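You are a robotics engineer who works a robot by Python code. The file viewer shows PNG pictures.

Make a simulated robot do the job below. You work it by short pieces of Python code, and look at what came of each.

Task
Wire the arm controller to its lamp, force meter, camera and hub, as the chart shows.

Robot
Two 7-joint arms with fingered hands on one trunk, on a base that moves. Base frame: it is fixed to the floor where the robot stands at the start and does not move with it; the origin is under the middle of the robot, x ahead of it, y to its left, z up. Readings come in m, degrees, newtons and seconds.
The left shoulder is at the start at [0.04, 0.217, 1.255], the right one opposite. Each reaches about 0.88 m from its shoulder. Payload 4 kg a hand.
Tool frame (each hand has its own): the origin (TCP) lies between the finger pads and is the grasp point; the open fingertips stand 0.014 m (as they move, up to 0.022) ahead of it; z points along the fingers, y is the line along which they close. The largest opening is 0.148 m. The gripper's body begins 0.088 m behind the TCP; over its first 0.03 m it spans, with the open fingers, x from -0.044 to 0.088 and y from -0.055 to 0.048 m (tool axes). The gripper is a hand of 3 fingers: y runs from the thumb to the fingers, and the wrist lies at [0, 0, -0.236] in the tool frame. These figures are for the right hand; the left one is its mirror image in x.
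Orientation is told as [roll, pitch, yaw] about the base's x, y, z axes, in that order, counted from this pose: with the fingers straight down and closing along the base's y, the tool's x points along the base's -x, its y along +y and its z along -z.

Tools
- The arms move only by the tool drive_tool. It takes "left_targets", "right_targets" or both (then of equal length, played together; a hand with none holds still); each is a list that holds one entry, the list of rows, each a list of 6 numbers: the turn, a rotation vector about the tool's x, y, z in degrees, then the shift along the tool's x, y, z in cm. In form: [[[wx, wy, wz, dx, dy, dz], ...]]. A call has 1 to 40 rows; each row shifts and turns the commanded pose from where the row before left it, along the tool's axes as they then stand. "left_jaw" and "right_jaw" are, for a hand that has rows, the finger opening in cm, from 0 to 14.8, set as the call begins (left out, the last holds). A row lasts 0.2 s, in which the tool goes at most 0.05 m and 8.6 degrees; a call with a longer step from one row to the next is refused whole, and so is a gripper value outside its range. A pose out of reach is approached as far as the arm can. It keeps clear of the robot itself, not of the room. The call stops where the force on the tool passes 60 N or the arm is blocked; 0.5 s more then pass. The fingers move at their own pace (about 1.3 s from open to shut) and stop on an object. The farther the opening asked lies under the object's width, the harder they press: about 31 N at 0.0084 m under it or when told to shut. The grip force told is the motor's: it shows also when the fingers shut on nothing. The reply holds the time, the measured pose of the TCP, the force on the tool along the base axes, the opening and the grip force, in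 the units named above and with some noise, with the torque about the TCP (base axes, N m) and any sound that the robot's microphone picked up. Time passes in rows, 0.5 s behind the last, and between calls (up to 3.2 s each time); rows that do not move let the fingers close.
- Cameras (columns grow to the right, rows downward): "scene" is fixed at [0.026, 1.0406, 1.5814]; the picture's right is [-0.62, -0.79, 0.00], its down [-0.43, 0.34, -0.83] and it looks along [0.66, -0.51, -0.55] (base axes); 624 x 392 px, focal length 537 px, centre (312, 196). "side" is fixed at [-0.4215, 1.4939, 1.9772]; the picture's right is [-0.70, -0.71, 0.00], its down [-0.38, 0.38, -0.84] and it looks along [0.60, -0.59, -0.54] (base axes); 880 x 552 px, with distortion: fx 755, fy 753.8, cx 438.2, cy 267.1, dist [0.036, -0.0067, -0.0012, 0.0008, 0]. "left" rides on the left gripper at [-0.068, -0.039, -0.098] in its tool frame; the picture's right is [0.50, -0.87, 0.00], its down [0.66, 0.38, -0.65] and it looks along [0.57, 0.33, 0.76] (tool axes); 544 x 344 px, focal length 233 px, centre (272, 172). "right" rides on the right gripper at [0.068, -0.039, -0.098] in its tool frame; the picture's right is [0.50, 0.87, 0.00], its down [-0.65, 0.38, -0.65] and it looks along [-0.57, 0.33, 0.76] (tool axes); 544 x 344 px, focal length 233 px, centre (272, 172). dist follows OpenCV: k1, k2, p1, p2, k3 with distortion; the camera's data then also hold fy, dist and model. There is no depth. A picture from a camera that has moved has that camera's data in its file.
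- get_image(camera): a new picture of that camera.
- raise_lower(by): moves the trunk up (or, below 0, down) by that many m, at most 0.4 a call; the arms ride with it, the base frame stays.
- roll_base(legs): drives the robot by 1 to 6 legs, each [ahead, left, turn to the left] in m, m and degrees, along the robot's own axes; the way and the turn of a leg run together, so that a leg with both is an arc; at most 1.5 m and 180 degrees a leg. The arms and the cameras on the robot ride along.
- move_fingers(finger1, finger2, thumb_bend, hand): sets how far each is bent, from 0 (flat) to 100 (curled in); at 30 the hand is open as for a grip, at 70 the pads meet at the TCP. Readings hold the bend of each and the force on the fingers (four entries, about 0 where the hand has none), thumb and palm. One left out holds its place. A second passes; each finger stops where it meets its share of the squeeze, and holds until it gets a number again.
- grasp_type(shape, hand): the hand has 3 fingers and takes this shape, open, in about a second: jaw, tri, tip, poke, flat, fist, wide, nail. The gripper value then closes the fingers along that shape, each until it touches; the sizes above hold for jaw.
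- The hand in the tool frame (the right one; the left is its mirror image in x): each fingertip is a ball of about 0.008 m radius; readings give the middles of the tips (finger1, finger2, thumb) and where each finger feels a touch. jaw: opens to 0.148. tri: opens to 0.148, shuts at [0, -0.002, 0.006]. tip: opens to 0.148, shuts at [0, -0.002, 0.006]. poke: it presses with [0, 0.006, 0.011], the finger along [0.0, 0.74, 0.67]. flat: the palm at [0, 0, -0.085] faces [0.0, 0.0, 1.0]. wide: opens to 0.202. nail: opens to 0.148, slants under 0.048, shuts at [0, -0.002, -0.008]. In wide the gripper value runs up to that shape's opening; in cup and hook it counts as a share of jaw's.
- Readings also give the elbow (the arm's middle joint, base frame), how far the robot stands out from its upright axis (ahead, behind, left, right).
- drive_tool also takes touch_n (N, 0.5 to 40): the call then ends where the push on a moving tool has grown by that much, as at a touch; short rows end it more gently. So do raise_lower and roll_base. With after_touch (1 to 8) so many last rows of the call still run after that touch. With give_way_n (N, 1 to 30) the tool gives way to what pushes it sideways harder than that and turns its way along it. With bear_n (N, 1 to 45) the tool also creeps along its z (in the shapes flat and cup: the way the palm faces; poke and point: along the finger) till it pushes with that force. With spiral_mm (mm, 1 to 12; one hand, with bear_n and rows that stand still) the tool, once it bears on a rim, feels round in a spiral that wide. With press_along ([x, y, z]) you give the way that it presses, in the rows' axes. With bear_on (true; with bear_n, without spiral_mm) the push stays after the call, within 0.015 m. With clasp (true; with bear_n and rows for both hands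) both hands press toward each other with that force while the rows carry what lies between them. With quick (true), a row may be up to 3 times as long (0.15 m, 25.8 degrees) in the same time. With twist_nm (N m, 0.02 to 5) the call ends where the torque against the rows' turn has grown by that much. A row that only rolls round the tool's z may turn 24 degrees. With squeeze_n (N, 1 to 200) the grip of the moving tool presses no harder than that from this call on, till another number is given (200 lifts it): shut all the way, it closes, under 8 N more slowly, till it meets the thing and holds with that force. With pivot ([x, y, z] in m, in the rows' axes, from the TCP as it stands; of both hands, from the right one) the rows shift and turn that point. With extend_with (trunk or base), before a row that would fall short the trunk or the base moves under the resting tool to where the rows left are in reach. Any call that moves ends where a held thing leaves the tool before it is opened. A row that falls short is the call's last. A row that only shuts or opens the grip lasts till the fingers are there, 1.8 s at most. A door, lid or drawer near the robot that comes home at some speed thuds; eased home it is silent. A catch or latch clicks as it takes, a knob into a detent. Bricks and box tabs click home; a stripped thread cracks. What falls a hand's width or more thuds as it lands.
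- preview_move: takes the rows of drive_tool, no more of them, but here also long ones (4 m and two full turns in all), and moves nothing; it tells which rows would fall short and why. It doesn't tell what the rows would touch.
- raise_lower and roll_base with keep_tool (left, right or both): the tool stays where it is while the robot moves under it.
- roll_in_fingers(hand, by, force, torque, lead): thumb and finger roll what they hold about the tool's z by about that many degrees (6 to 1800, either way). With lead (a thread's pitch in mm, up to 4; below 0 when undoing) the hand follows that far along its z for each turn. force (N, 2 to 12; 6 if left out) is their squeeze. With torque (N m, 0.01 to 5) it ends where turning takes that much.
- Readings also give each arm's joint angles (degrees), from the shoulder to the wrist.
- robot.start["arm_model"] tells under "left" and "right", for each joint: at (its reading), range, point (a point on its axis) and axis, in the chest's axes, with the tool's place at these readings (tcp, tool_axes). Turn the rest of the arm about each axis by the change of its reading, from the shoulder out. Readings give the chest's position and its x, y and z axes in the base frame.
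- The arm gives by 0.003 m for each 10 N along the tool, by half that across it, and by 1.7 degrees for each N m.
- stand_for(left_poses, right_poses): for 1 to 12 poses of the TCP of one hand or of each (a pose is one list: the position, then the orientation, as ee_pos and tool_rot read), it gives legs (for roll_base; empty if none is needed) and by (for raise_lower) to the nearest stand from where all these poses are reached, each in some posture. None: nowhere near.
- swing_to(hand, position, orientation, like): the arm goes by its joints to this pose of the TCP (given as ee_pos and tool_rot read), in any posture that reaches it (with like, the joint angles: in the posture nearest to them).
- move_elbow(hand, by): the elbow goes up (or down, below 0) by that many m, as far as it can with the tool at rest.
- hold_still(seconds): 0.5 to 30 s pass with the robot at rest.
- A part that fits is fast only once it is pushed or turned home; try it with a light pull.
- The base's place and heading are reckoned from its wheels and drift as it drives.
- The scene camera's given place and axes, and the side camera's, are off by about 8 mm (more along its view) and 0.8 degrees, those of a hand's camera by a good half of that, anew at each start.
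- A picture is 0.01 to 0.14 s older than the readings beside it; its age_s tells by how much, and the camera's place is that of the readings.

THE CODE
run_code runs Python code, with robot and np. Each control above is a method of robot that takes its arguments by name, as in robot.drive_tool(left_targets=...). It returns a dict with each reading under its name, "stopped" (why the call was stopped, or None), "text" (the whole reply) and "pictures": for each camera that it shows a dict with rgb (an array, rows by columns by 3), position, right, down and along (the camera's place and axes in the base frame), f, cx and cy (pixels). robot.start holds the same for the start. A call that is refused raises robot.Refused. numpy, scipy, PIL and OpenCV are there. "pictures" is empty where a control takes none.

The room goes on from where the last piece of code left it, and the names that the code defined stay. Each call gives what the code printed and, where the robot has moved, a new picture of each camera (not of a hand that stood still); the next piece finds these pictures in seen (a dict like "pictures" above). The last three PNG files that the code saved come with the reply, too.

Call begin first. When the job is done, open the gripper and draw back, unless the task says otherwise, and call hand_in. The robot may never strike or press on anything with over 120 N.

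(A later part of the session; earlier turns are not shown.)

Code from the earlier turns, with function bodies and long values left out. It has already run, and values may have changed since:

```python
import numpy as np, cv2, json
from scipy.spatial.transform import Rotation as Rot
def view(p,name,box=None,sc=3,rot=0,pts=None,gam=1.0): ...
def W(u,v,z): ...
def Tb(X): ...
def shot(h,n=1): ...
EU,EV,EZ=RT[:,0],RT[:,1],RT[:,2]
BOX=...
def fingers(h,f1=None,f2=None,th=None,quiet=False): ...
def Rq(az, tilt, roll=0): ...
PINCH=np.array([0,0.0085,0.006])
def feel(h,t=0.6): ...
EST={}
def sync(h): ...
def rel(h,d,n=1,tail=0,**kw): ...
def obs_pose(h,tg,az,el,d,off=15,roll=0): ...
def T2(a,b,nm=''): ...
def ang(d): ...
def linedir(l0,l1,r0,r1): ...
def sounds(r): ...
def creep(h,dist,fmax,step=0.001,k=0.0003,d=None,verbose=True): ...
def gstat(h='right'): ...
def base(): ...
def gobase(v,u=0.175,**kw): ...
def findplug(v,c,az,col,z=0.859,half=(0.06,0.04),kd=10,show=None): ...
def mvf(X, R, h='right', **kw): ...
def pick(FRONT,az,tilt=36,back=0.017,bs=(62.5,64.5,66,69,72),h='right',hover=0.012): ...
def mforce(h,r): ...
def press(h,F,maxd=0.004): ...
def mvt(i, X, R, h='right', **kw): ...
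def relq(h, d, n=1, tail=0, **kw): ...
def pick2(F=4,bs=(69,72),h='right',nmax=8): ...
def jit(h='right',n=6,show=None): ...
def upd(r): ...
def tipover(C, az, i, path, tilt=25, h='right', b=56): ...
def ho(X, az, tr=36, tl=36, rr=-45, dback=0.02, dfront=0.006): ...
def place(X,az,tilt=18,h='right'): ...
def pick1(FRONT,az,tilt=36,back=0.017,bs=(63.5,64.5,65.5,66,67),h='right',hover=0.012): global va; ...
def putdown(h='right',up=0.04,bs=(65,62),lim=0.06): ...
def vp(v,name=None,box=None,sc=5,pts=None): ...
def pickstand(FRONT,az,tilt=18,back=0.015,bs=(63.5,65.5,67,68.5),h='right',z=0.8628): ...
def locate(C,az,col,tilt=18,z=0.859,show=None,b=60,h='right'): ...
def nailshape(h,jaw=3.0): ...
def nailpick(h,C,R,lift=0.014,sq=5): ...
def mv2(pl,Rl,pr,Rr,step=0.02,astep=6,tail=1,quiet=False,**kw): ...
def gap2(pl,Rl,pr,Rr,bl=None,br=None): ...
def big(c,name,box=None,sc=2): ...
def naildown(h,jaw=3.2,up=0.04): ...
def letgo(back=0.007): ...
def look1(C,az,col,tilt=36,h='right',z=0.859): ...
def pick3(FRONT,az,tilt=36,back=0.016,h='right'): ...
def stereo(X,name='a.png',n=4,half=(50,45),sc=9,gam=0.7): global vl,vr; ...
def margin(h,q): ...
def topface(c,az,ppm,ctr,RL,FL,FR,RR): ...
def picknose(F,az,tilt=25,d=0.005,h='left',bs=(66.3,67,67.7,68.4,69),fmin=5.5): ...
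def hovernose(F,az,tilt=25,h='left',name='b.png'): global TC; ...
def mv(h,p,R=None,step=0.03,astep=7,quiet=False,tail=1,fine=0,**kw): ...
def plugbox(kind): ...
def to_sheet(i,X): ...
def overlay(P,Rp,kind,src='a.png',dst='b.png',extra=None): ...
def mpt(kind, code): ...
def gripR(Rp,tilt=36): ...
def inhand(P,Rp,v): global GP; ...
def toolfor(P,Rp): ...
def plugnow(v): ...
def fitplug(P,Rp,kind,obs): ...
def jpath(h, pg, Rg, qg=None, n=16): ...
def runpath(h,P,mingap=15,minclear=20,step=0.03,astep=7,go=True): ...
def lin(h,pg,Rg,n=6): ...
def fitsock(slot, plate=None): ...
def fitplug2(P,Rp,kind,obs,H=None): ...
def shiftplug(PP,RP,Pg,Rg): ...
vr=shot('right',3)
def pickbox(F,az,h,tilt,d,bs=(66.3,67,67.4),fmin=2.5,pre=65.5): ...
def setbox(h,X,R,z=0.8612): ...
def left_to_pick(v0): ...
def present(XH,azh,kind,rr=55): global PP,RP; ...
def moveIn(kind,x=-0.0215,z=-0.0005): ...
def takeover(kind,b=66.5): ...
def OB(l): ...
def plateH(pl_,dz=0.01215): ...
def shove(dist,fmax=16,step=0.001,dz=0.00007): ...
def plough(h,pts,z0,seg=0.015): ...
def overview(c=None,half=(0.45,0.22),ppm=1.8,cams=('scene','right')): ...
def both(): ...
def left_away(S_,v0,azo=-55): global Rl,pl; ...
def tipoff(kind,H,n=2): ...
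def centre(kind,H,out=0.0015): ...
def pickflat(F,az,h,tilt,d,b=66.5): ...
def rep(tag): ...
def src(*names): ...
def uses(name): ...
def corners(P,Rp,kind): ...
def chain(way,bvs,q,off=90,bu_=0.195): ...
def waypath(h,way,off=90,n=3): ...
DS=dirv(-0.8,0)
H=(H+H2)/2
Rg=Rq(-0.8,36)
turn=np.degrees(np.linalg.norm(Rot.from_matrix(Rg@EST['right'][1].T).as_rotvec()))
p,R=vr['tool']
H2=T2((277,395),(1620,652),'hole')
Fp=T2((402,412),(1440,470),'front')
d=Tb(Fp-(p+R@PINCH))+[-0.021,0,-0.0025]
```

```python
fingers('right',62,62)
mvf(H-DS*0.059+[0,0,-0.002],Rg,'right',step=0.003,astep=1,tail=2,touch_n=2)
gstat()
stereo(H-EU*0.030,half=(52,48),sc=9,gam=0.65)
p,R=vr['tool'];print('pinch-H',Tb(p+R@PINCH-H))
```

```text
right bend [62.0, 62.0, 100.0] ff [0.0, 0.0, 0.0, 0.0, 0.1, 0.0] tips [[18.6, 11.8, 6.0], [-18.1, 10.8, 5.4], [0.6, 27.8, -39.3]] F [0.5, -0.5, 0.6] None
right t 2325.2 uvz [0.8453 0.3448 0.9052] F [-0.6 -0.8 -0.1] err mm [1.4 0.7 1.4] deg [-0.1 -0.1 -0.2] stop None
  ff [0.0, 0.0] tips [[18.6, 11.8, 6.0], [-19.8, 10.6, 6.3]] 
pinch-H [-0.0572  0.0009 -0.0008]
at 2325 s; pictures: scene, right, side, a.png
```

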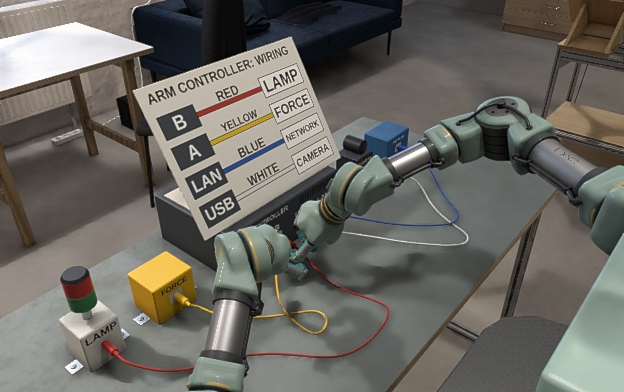

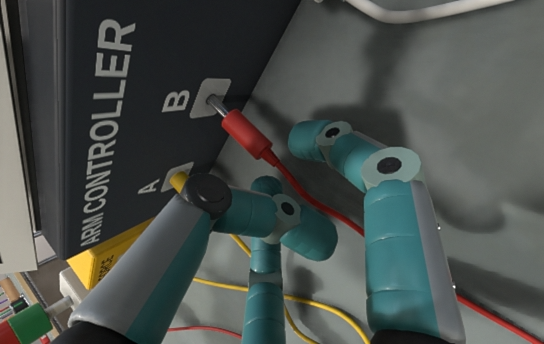

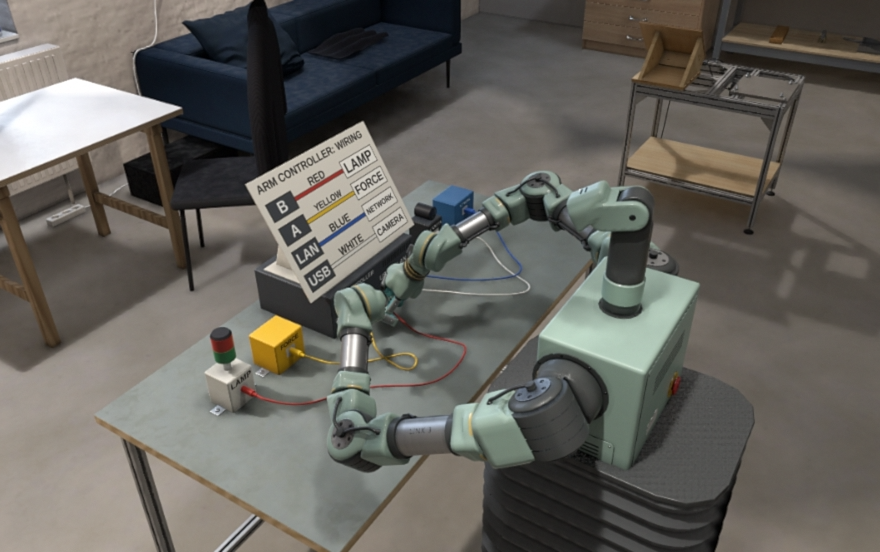

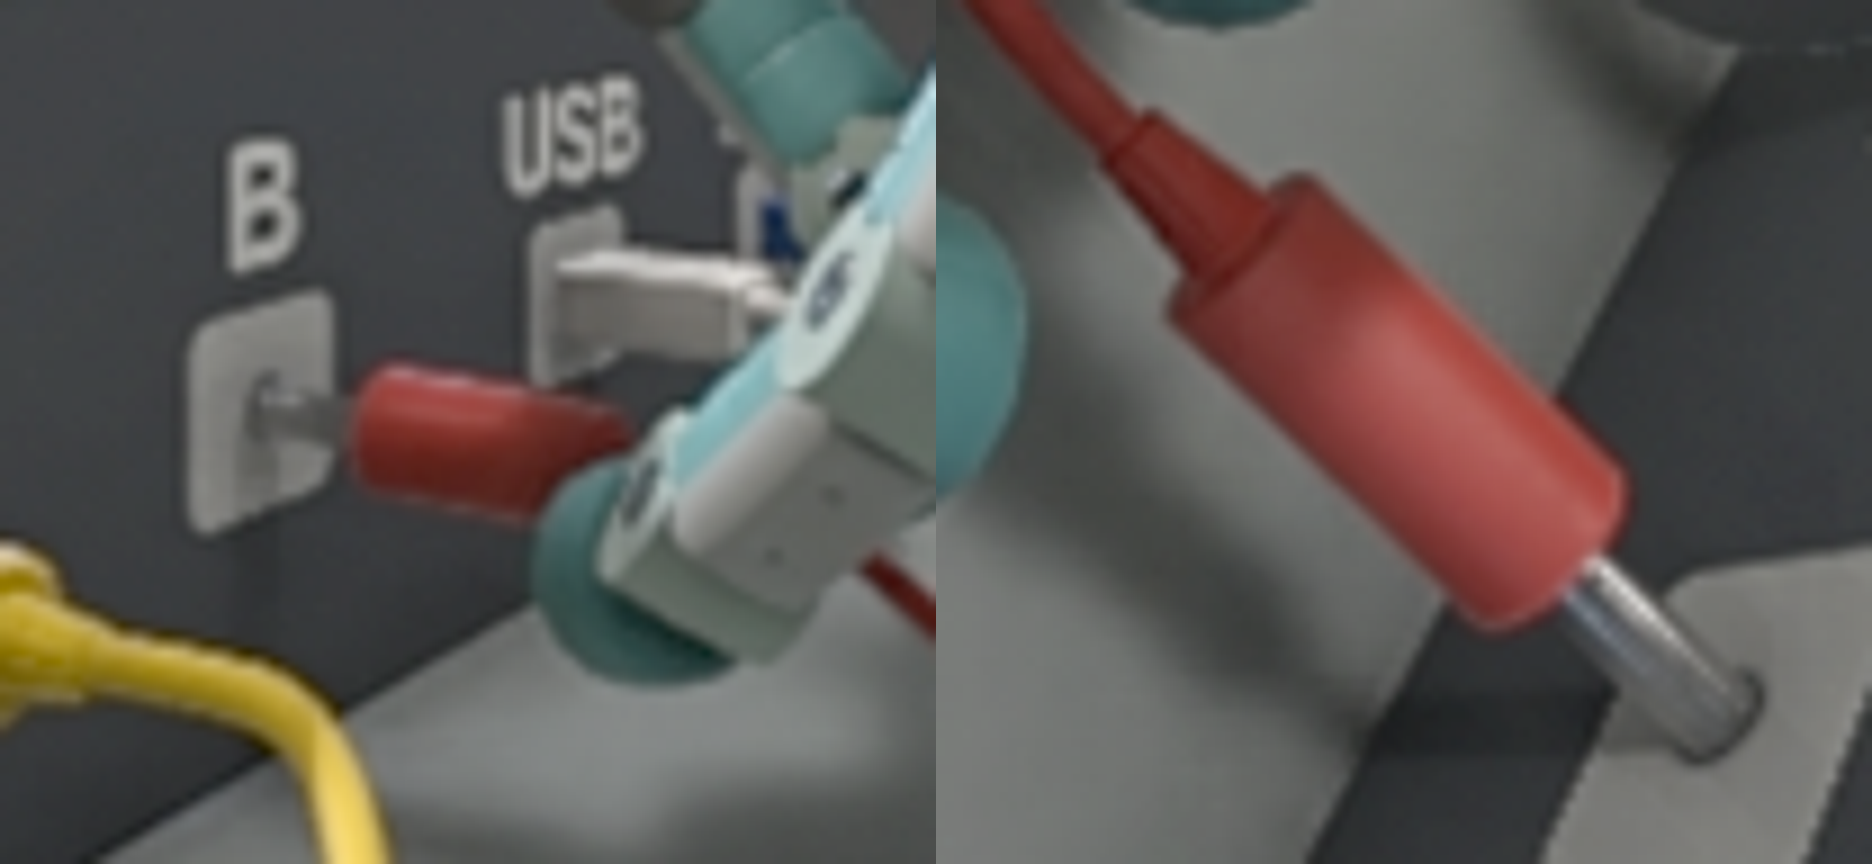

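```python
H2=T2((263,410),(1720,718),'hole');Fp=T2((383,425),(1550,555),'front')
dd=linedir((383,425),(520,455),(1550,555),(1240,243));print(ang(dd))
Rr_=Fp-dd*0.031
print('front-hole',Tb(Fp-H2),'rear-hole',Tb(Rr_-H2),'pinch-rear',Tb(p+R@PINCH-Rr_))
```

```text
hole [0.8999 0.3437 0.8958] [1.07 1.01 0.8  0.05]
front [0.8825 0.3438 0.896 ] [1.07 0.85 0.76 0.09]
[-3.2  1.9]
front-hole [-0.0174  0.      0.0002] rear-hole [-0.0484  0.0018 -0.0008] pinch-rear [-0.0092 -0.0013  0.0002]
at 2325 s; pictures: none, as the robot has not moved
```

```python
rel('right',W(-0.0012,0.0004,-0.0008),2,tail=2)
for b in (65,67,70,75):
    fingers('right',b,b,quiet=True);print(b,feel('right').round(1),end='');gstat()
stereo(H-EU*0.030,half=(52,48),sc=9,gam=0.65)
p,R=vr['tool'];print('pinch-H',Tb(p+R@PINCH-H))
```

```text
65 [ 0.1 -0.  -0.5]  ff [0.0, 0.1] tips [[15.0, 8.8, 6.3], [-15.1, 8.9, 6.5]] 
67 [-0.1 -0.1  0. ]  ff [0.0, 0.0] tips [[11.7, 6.8, 5.7], [-12.6, 6.8, 5.7]] 
70 [-2.7 -0.   0. ]  ff [5.8, 5.8] tips [[9.5, 2.8, 5.7], [-8.5, 2.9, 5.5]] contact dz mm [-2.1 -2.8]
75 [-2.6  0.2 -0.1]  ff [5.8, 5.8] tips [[7.5, 1.5, 4.2], [-8.8, 1.7, 3.8]] contact dz mm [-1.9 -2. ]
pinch-H [-0.0593  0.0004 -0.0023]
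at 2332 s; pictures: scene, side, a.png
```

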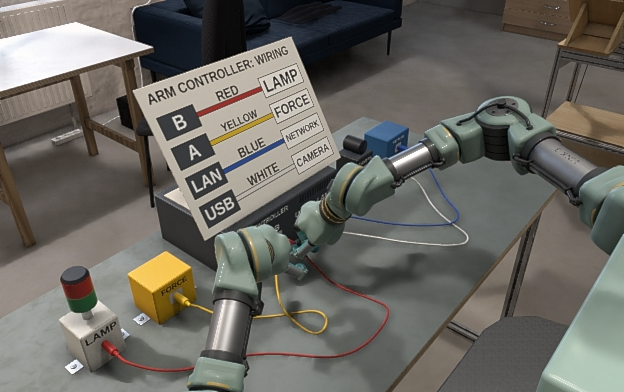

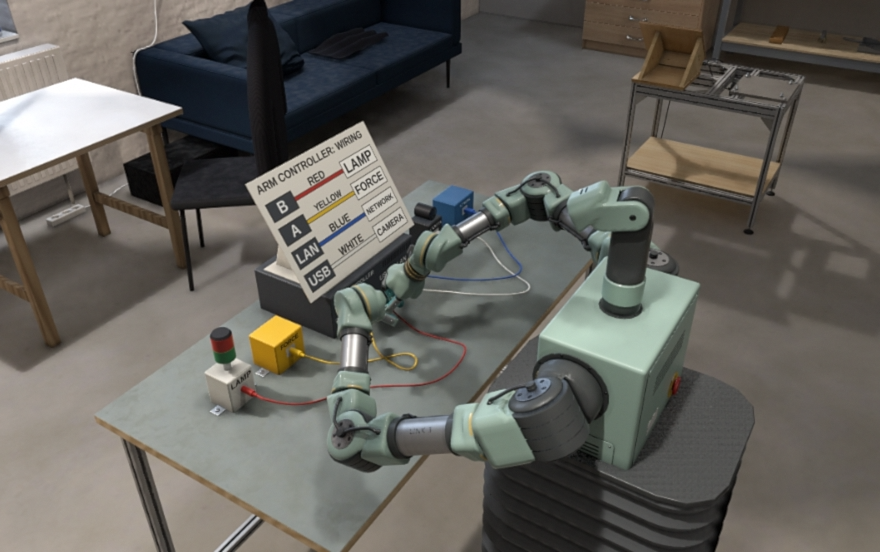

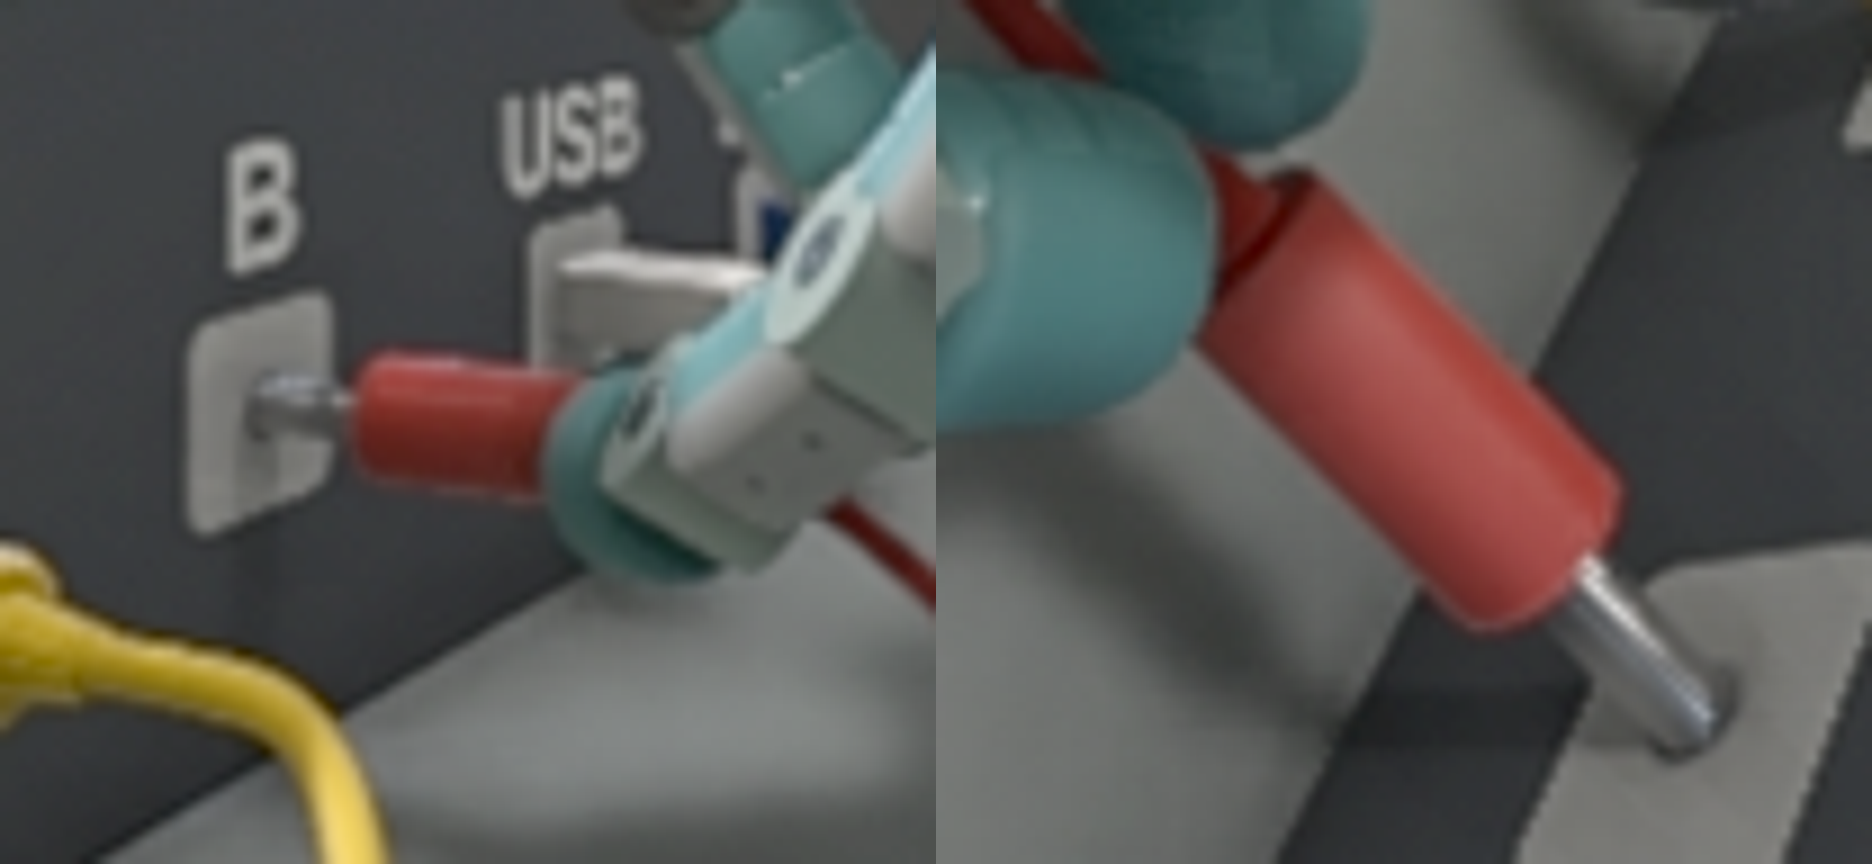

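```python
r=rel('right',DS*0.014+[0,0,0.0003],10,touch_n=14)
print(r['stopped'],sounds(r),feel('right').round(1));gstat()
stereo(H-EU*0.025,half=(52,48),sc=9,gam=0.65)
p,R=vr['tool'];print('pinch-H',Tb(p+R@PINCH-H))
```

```text
None [] [-9.3 -0.3  0.1]
  ff [7.7, 7.1] tips [[7.0, 4.6, 5.2], [-8.3, 4.6, 3.2]] contact dz mm [-0.8 -2.2]
pinch-H [-0.0481  0.0012 -0.0024]
at 2335 s; pictures: scene, right, side, a.png
```

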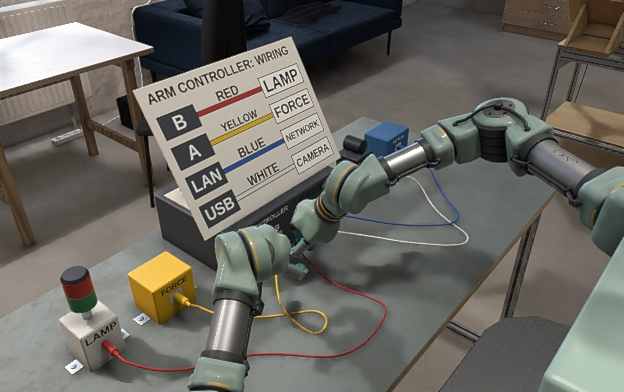

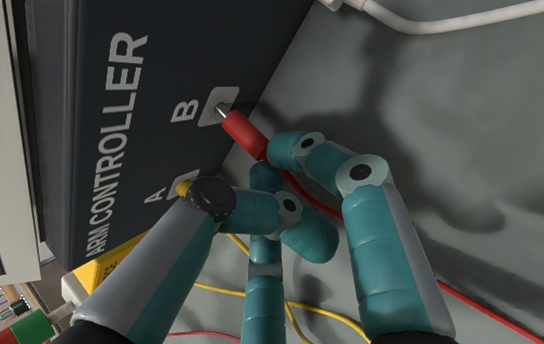

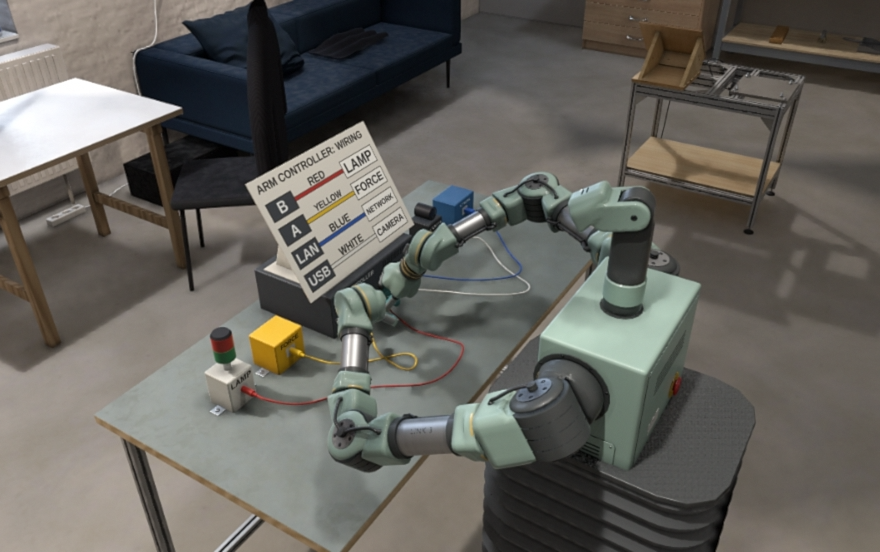

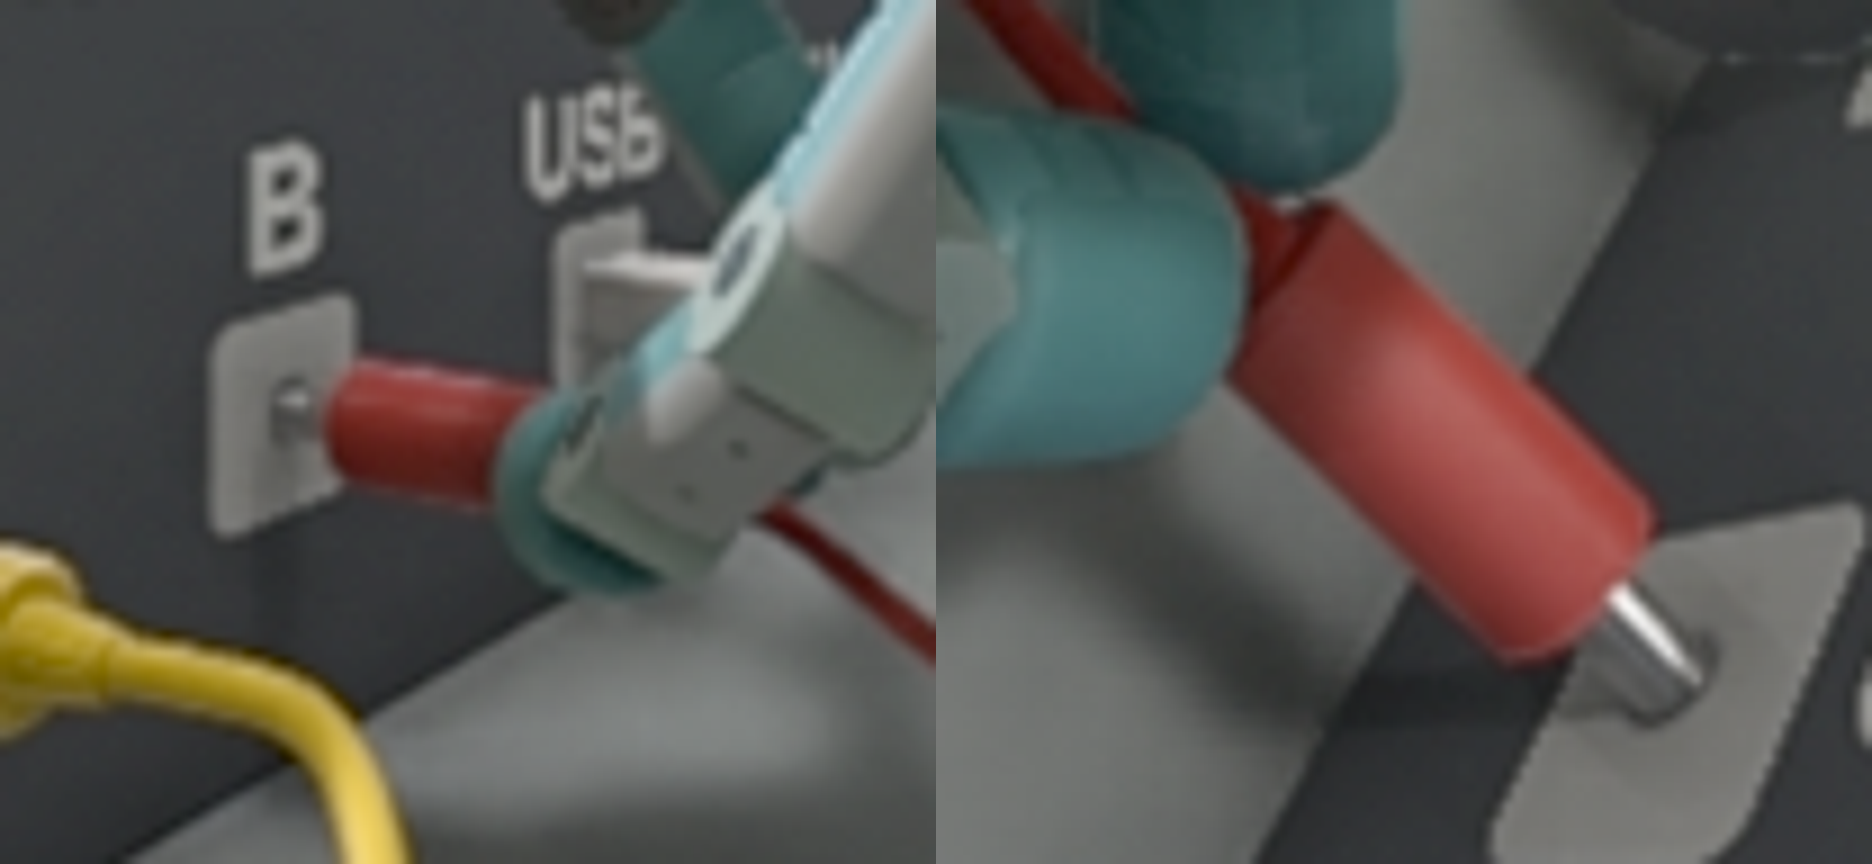

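```python
r=rel('right',DS*0.020+[0,0,0.0015],14,touch_n=13)
print(r['stopped'],sounds(r),feel('right').round(1));gstat()
stereo(H-EU*0.020,half=(52,48),sc=9,gam=0.65)
p,R=vr['tool'];print('pinch-H',Tb(p+R@PINCH-H))
```

```text
** heard: snap
None ['heard: snap'] [-18.   -1.3   3.3]
  ff [14.2, 12.2] tips [[7.8, 7.1, 5.4], [-8.3, 8.2, 4.7]] contact dz mm [-2.3 -1.9]
pinch-H [-0.032   0.0008 -0.0006]
at 2339 s; pictures: scene, right, side, a.png
```

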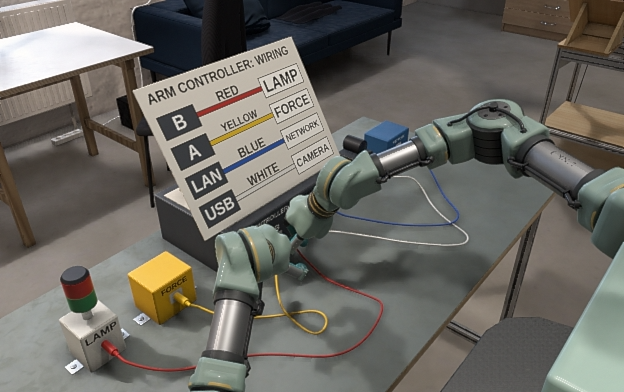

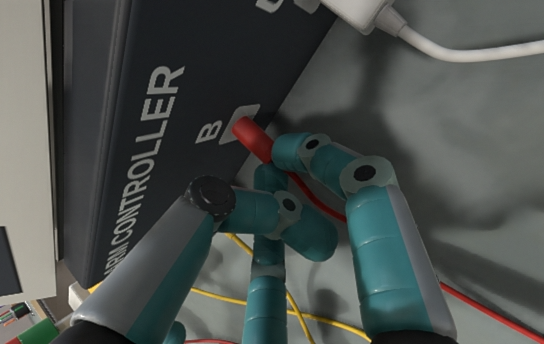

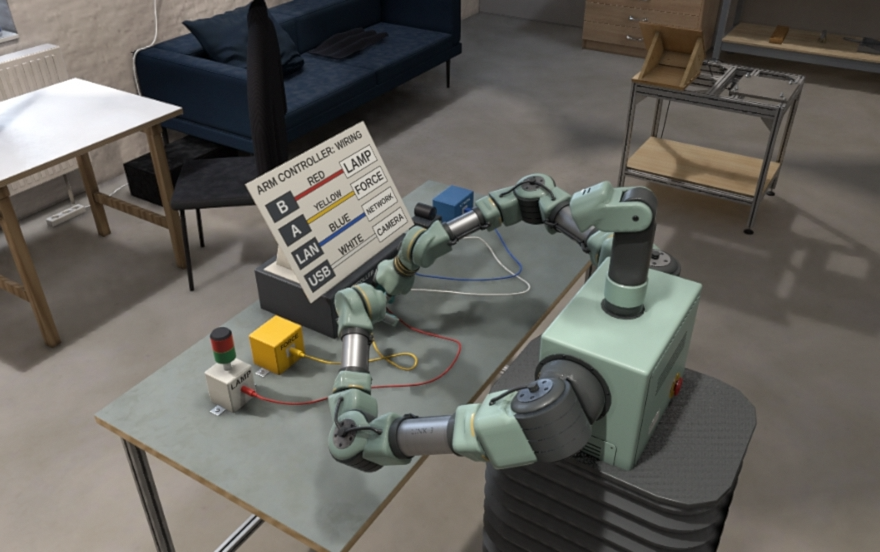

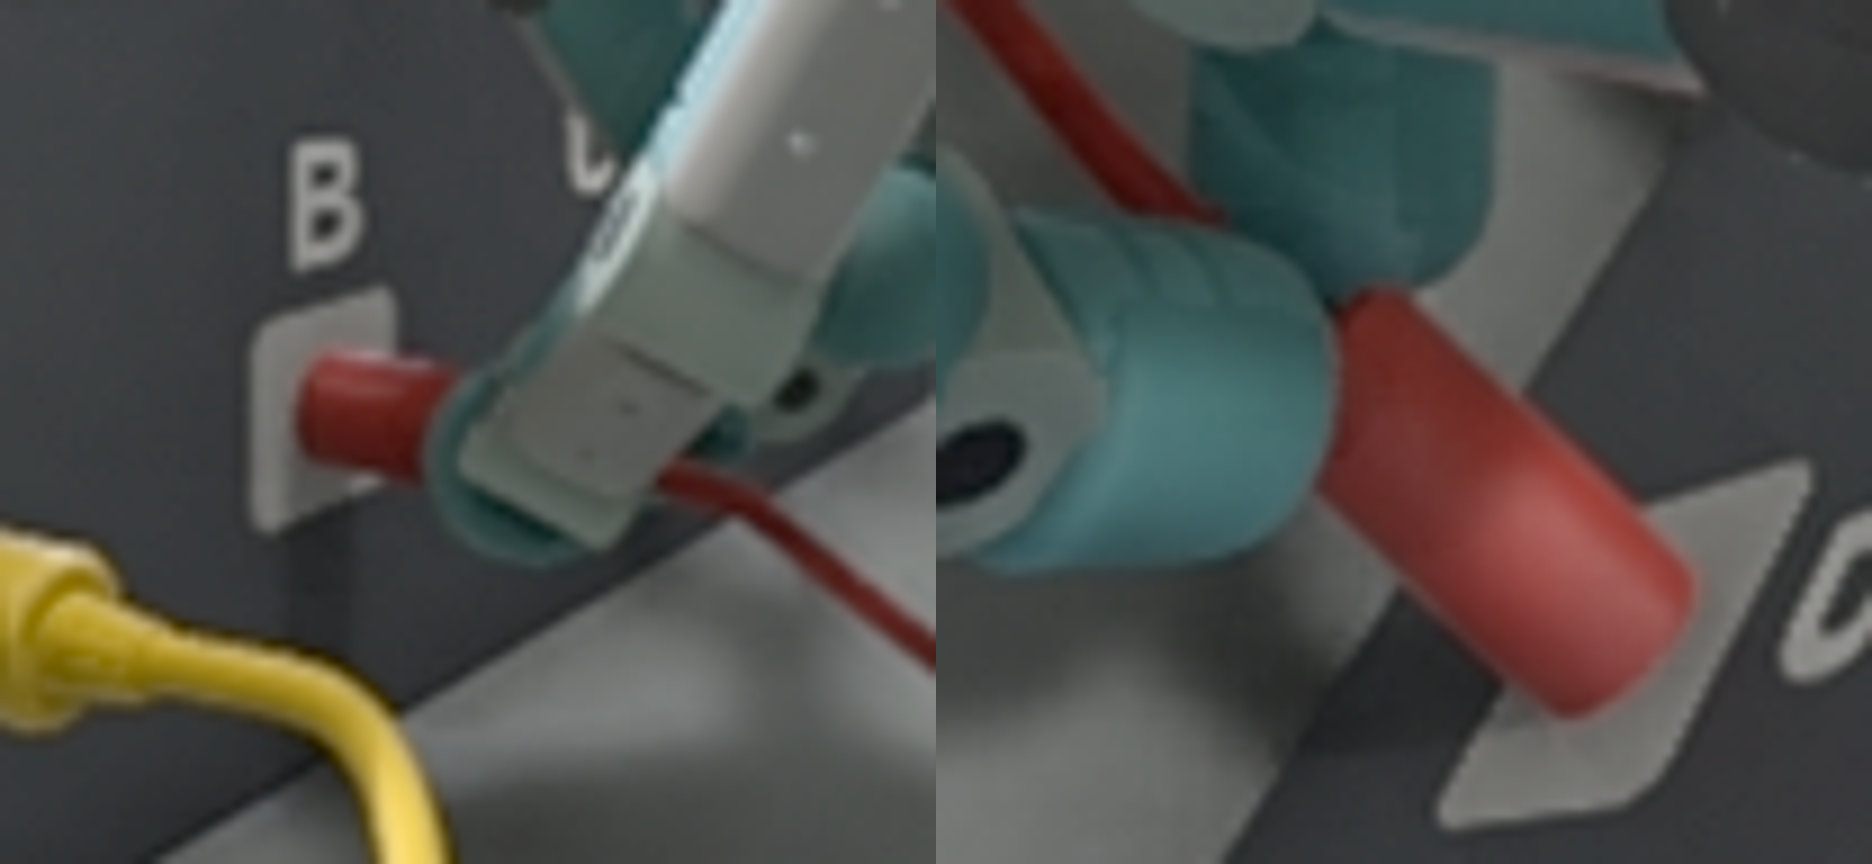

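```python
letgo(0.008)
HB=H.copy();vB=Tb(H)[1]
BOX['plugB']=[(0.84,0.9),(vB-0.013,vB+0.013),(0.85,0.906)]
relq('right',W(-0.04,0,0.04),4,tail=1);sync('right')
stereo(H-EU*0.015,half=(130,75),sc=3.4,gam=0.65)
```

```text
[-6.4 -0.2  0.4]  ff [8.7, 8.9] tips [[7.9, 5.6, 4.2], [-8.3, 4.9, 4.0]] contact dz mm [-2.8 -3.3]
  ff [0.1, 0.0] tips [[21.5, 13.3, 5.4], [-21.7, 12.9, 6.8]] 
Traceback (most recent call last):
  File "code128", line 6, in stereo
    vl=shot('left',n);vr=shot('right',n);pair(vl,vr,X,half=half,sc=sc,gam=gam,name=name)
                                         ~~~~^^^^^^^^^^^^^^^^^^^^^^^^^^^^^^^^^^^^^^^^^^^
  File "code35", line 8, in pair
    sheet([vl,vr],name,X,half,sc,2,gam,pts)
    ~~~~~^^^^^^^^^^^^^^^^^^^^^^^^^^^^^^^^^^
  File "code15", line 13, in sheet
    ims.append(np.array(view(v,None,box=box,sc=sc,rot=180,gam=gam,pts=pts)))
                        ~~~~^^^^^^^^^^^^^^^^^^^^^^^^^^^^^^^^^^^^^^^^^^^^^^
  File "code6", line 12, in view
    im=Image.fromarray(a).crop(box); im=np.array(im.resize((im.width*sc,im.height*sc),Image.BICUBIC))
                                                 ~~~~~~~~~^^^^^^^^^^^^^^^^^^^^^^^^^^^^^^^^^^^^^^^^^^
TypeError: 'float' object cannot be interpreted as an integer
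at 2346 s; pictures: scene, right, side
```

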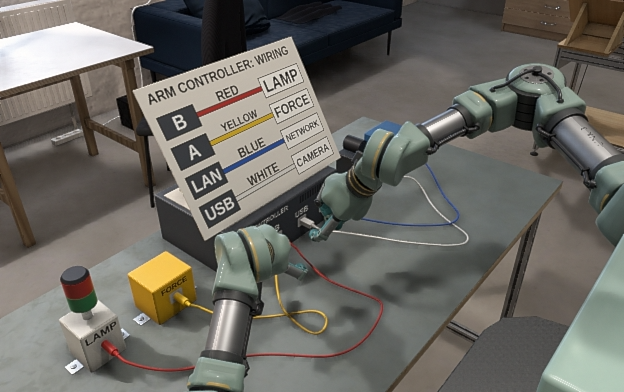

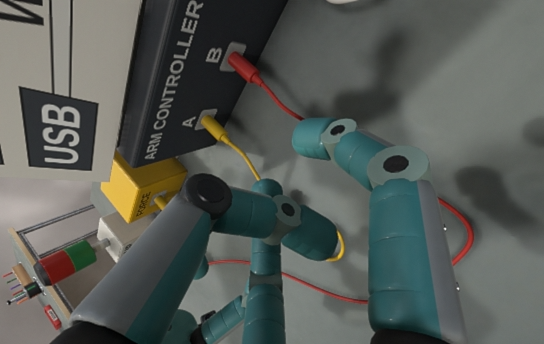

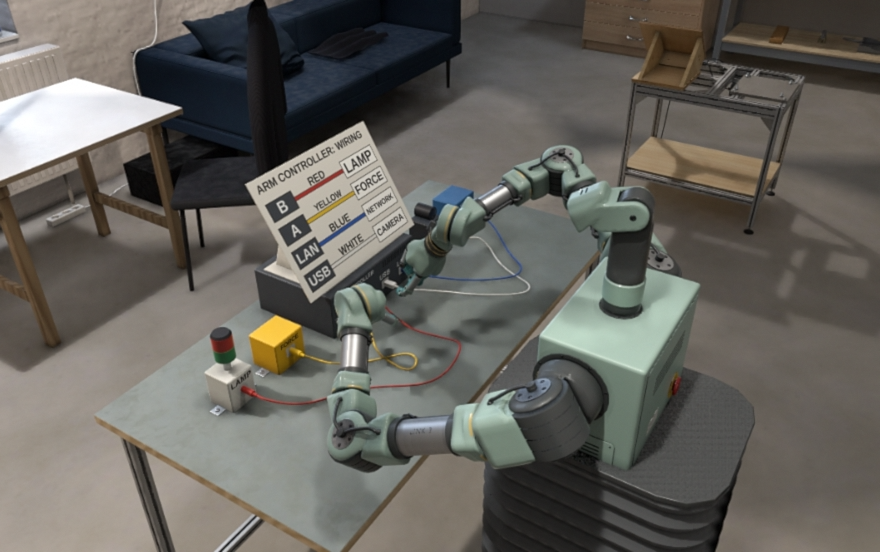

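```python
v_=shot('left',4)
view(v_,'a.png',box=(215,45,385,135),sc=9,rot=180,gam=0.65)
(bu,bv),hd=base()
runpath('right',lin('right',W(0.68,bv-0.33,1.05),Rq(10,30,5)))
runpath('left',lin('left',W(0.70,0.56,1.05),EST['left'][1]))
pl2,Rl2=obs_pose('left',W(0.90,0.68,0.896),-55,22,0.30,off=20)
ok=runpath('left',lin('left',W(0.68,0.80,1.06),Rl2)) and runpath('left',lin('left',pl2,Rl2),minclear=30)
v_=shot('left',4)
view(v_,'b.png',box=(200,20,460,150),sc=6,rot=180,gam=0.8);
```

```text
gap 79 clear ('plugB/f2', 103.0) 6 rows; every row is in reach
at [0.6814 0.2294 1.0496] err [ 1.4  2.5 -0.4] [116.6, 70.4, -106.2, 121.7, 108.3, -79.4, -113.7]
gap 217 clear ('ctrl/th', 54.9) 6 rows; every row is in reach
at [0.6989 0.5589 1.0514] err [-1.1 -1.1  1.4] [59.6, 32.2, -45.0, 123.5, -141.1, 87.9, 110.4]
gap 305 clear ('plugL/th', 160.4) 12 rows; every row is in reach
at [0.6812 0.7999 1.058 ] err [ 1.2 -0.1 -2. ] [49.0, 64.7, -26.9, 118.8, -110.6, 86.5, 85.7]
gap 504 clear ('lamp/th', 75.5) 6 rows; every row is in reach
at [0.8093 0.8076 0.9982] err [ 0.1  2.9 -0.4] [56.8, 50.4, -37.7, 89.8, -115.5, 85.2, 67.4]
at 2355 s; pictures: scene, right, left, side, a.png, b.png
```

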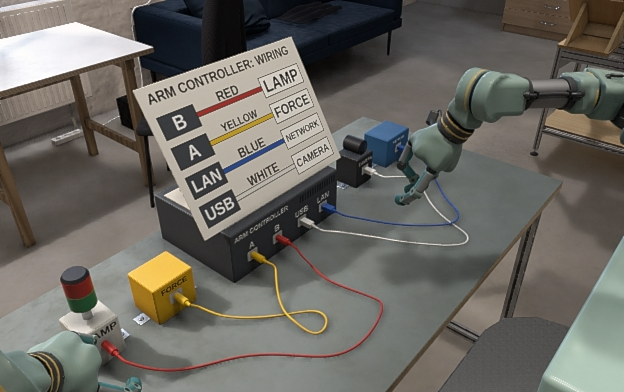

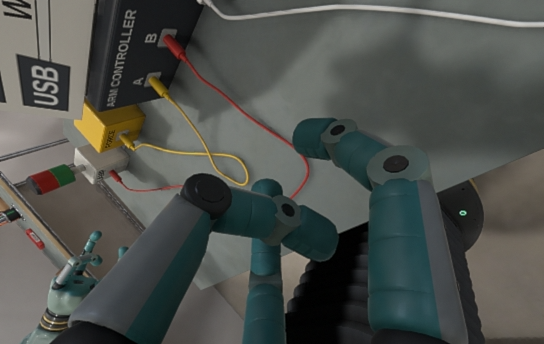

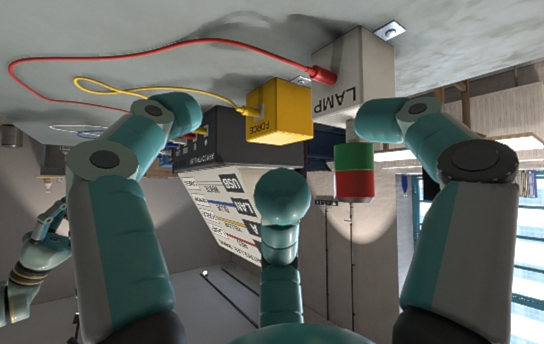

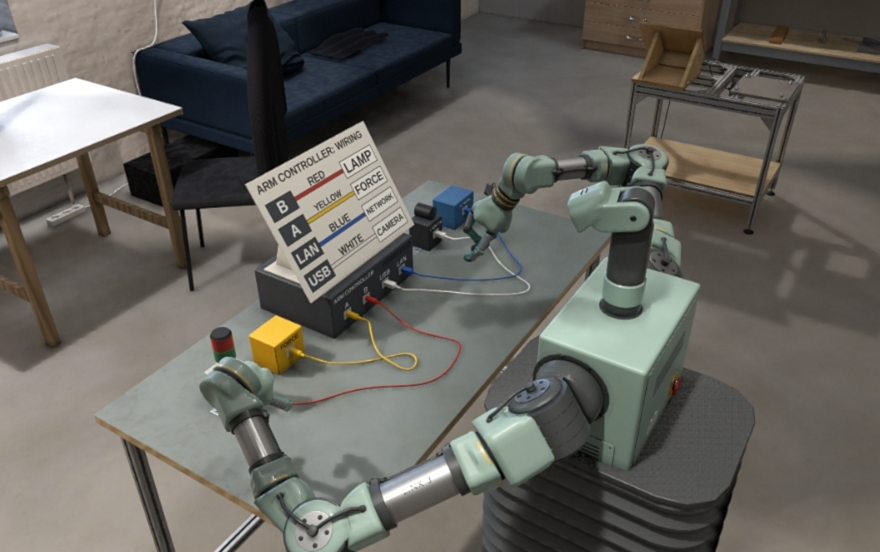

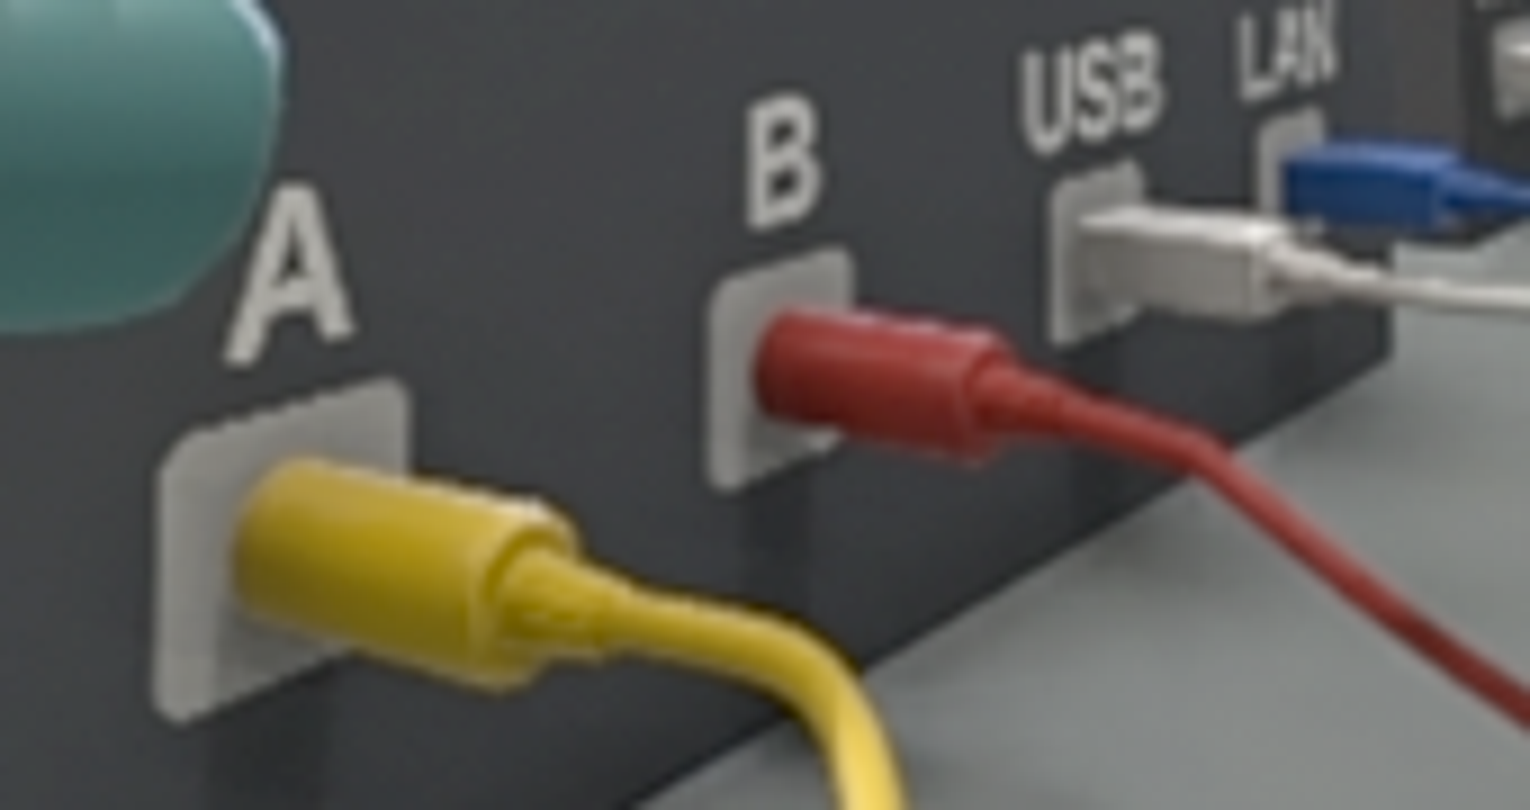

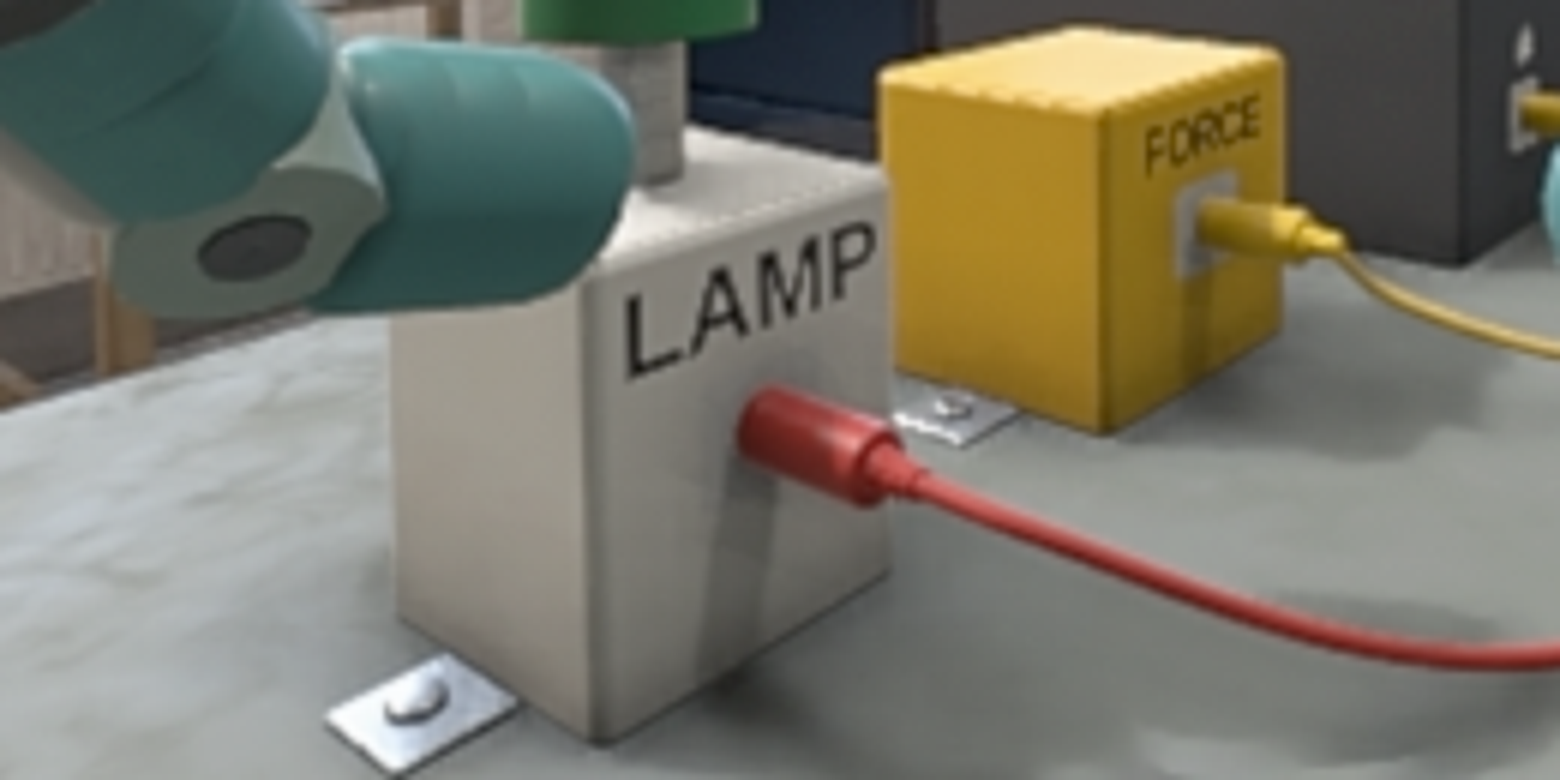

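```python
runpath('left',lin('left',W(0.66,bv+0.24,1.08),Rl2))
gobase(0.08,0.19)
(bu,bv),hd=base()
runpath('right',lin('right',W(0.62,bv-0.42,1.10),Rq(20,30,5)))
pl3,Rl3=obs_pose('left',W(0.90,-0.07,0.896),-48,24,0.30,off=20)
ok=runpath('left',lin('left',W(0.70,0.12,1.07),Rl3)) and runpath('left',lin('left',pl3,Rl3),minclear=30)
v_=shot('left',4)
view(v_,'b.png',box=(190,20,450,150),sc=6,rot=180,gam=0.7);
```

```text
gap 497 clear ('lamp/th', 95.9) 6 rows; every row is in reach
at [0.6618 0.7958 1.0782] err [ 1.8 -1.1 -1.8] [51.4, 66.5, -26.2, 123.2, -109.8, 87.8, 89.9]
base (array([0.1945, 0.0874]), 12.2) None
gap 511 clear ('table/f1', 187.3) 6 rows; every row is in reach
at [ 0.6187 -0.3364  1.0995] err [-1.3 -3.8 -0.5] [122.8, 85.5, -99.3, 114.5, 130.8, -95.3, -140.3]
gap 405 clear ('ctrl/th', 168.0) 12 rows; every row is in reach
at [0.6996 0.1181 1.0691] err [-0.4 -1.9 -0.9] [70.7, 34.0, -50.5, 125.7, -146.5, 103.0, 121.1]
gap 366 clear ('ctrl/th', 73.8) 6 rows; every row is in reach
at [0.7974 0.0427 1.006 ] err [0.2 2.6 2.1] [66.8, 20.1, -55.9, 101.1, -152.7, 90.2, 114.3]
at 2367 s; pictures: scene, right, left, side, b.png
```

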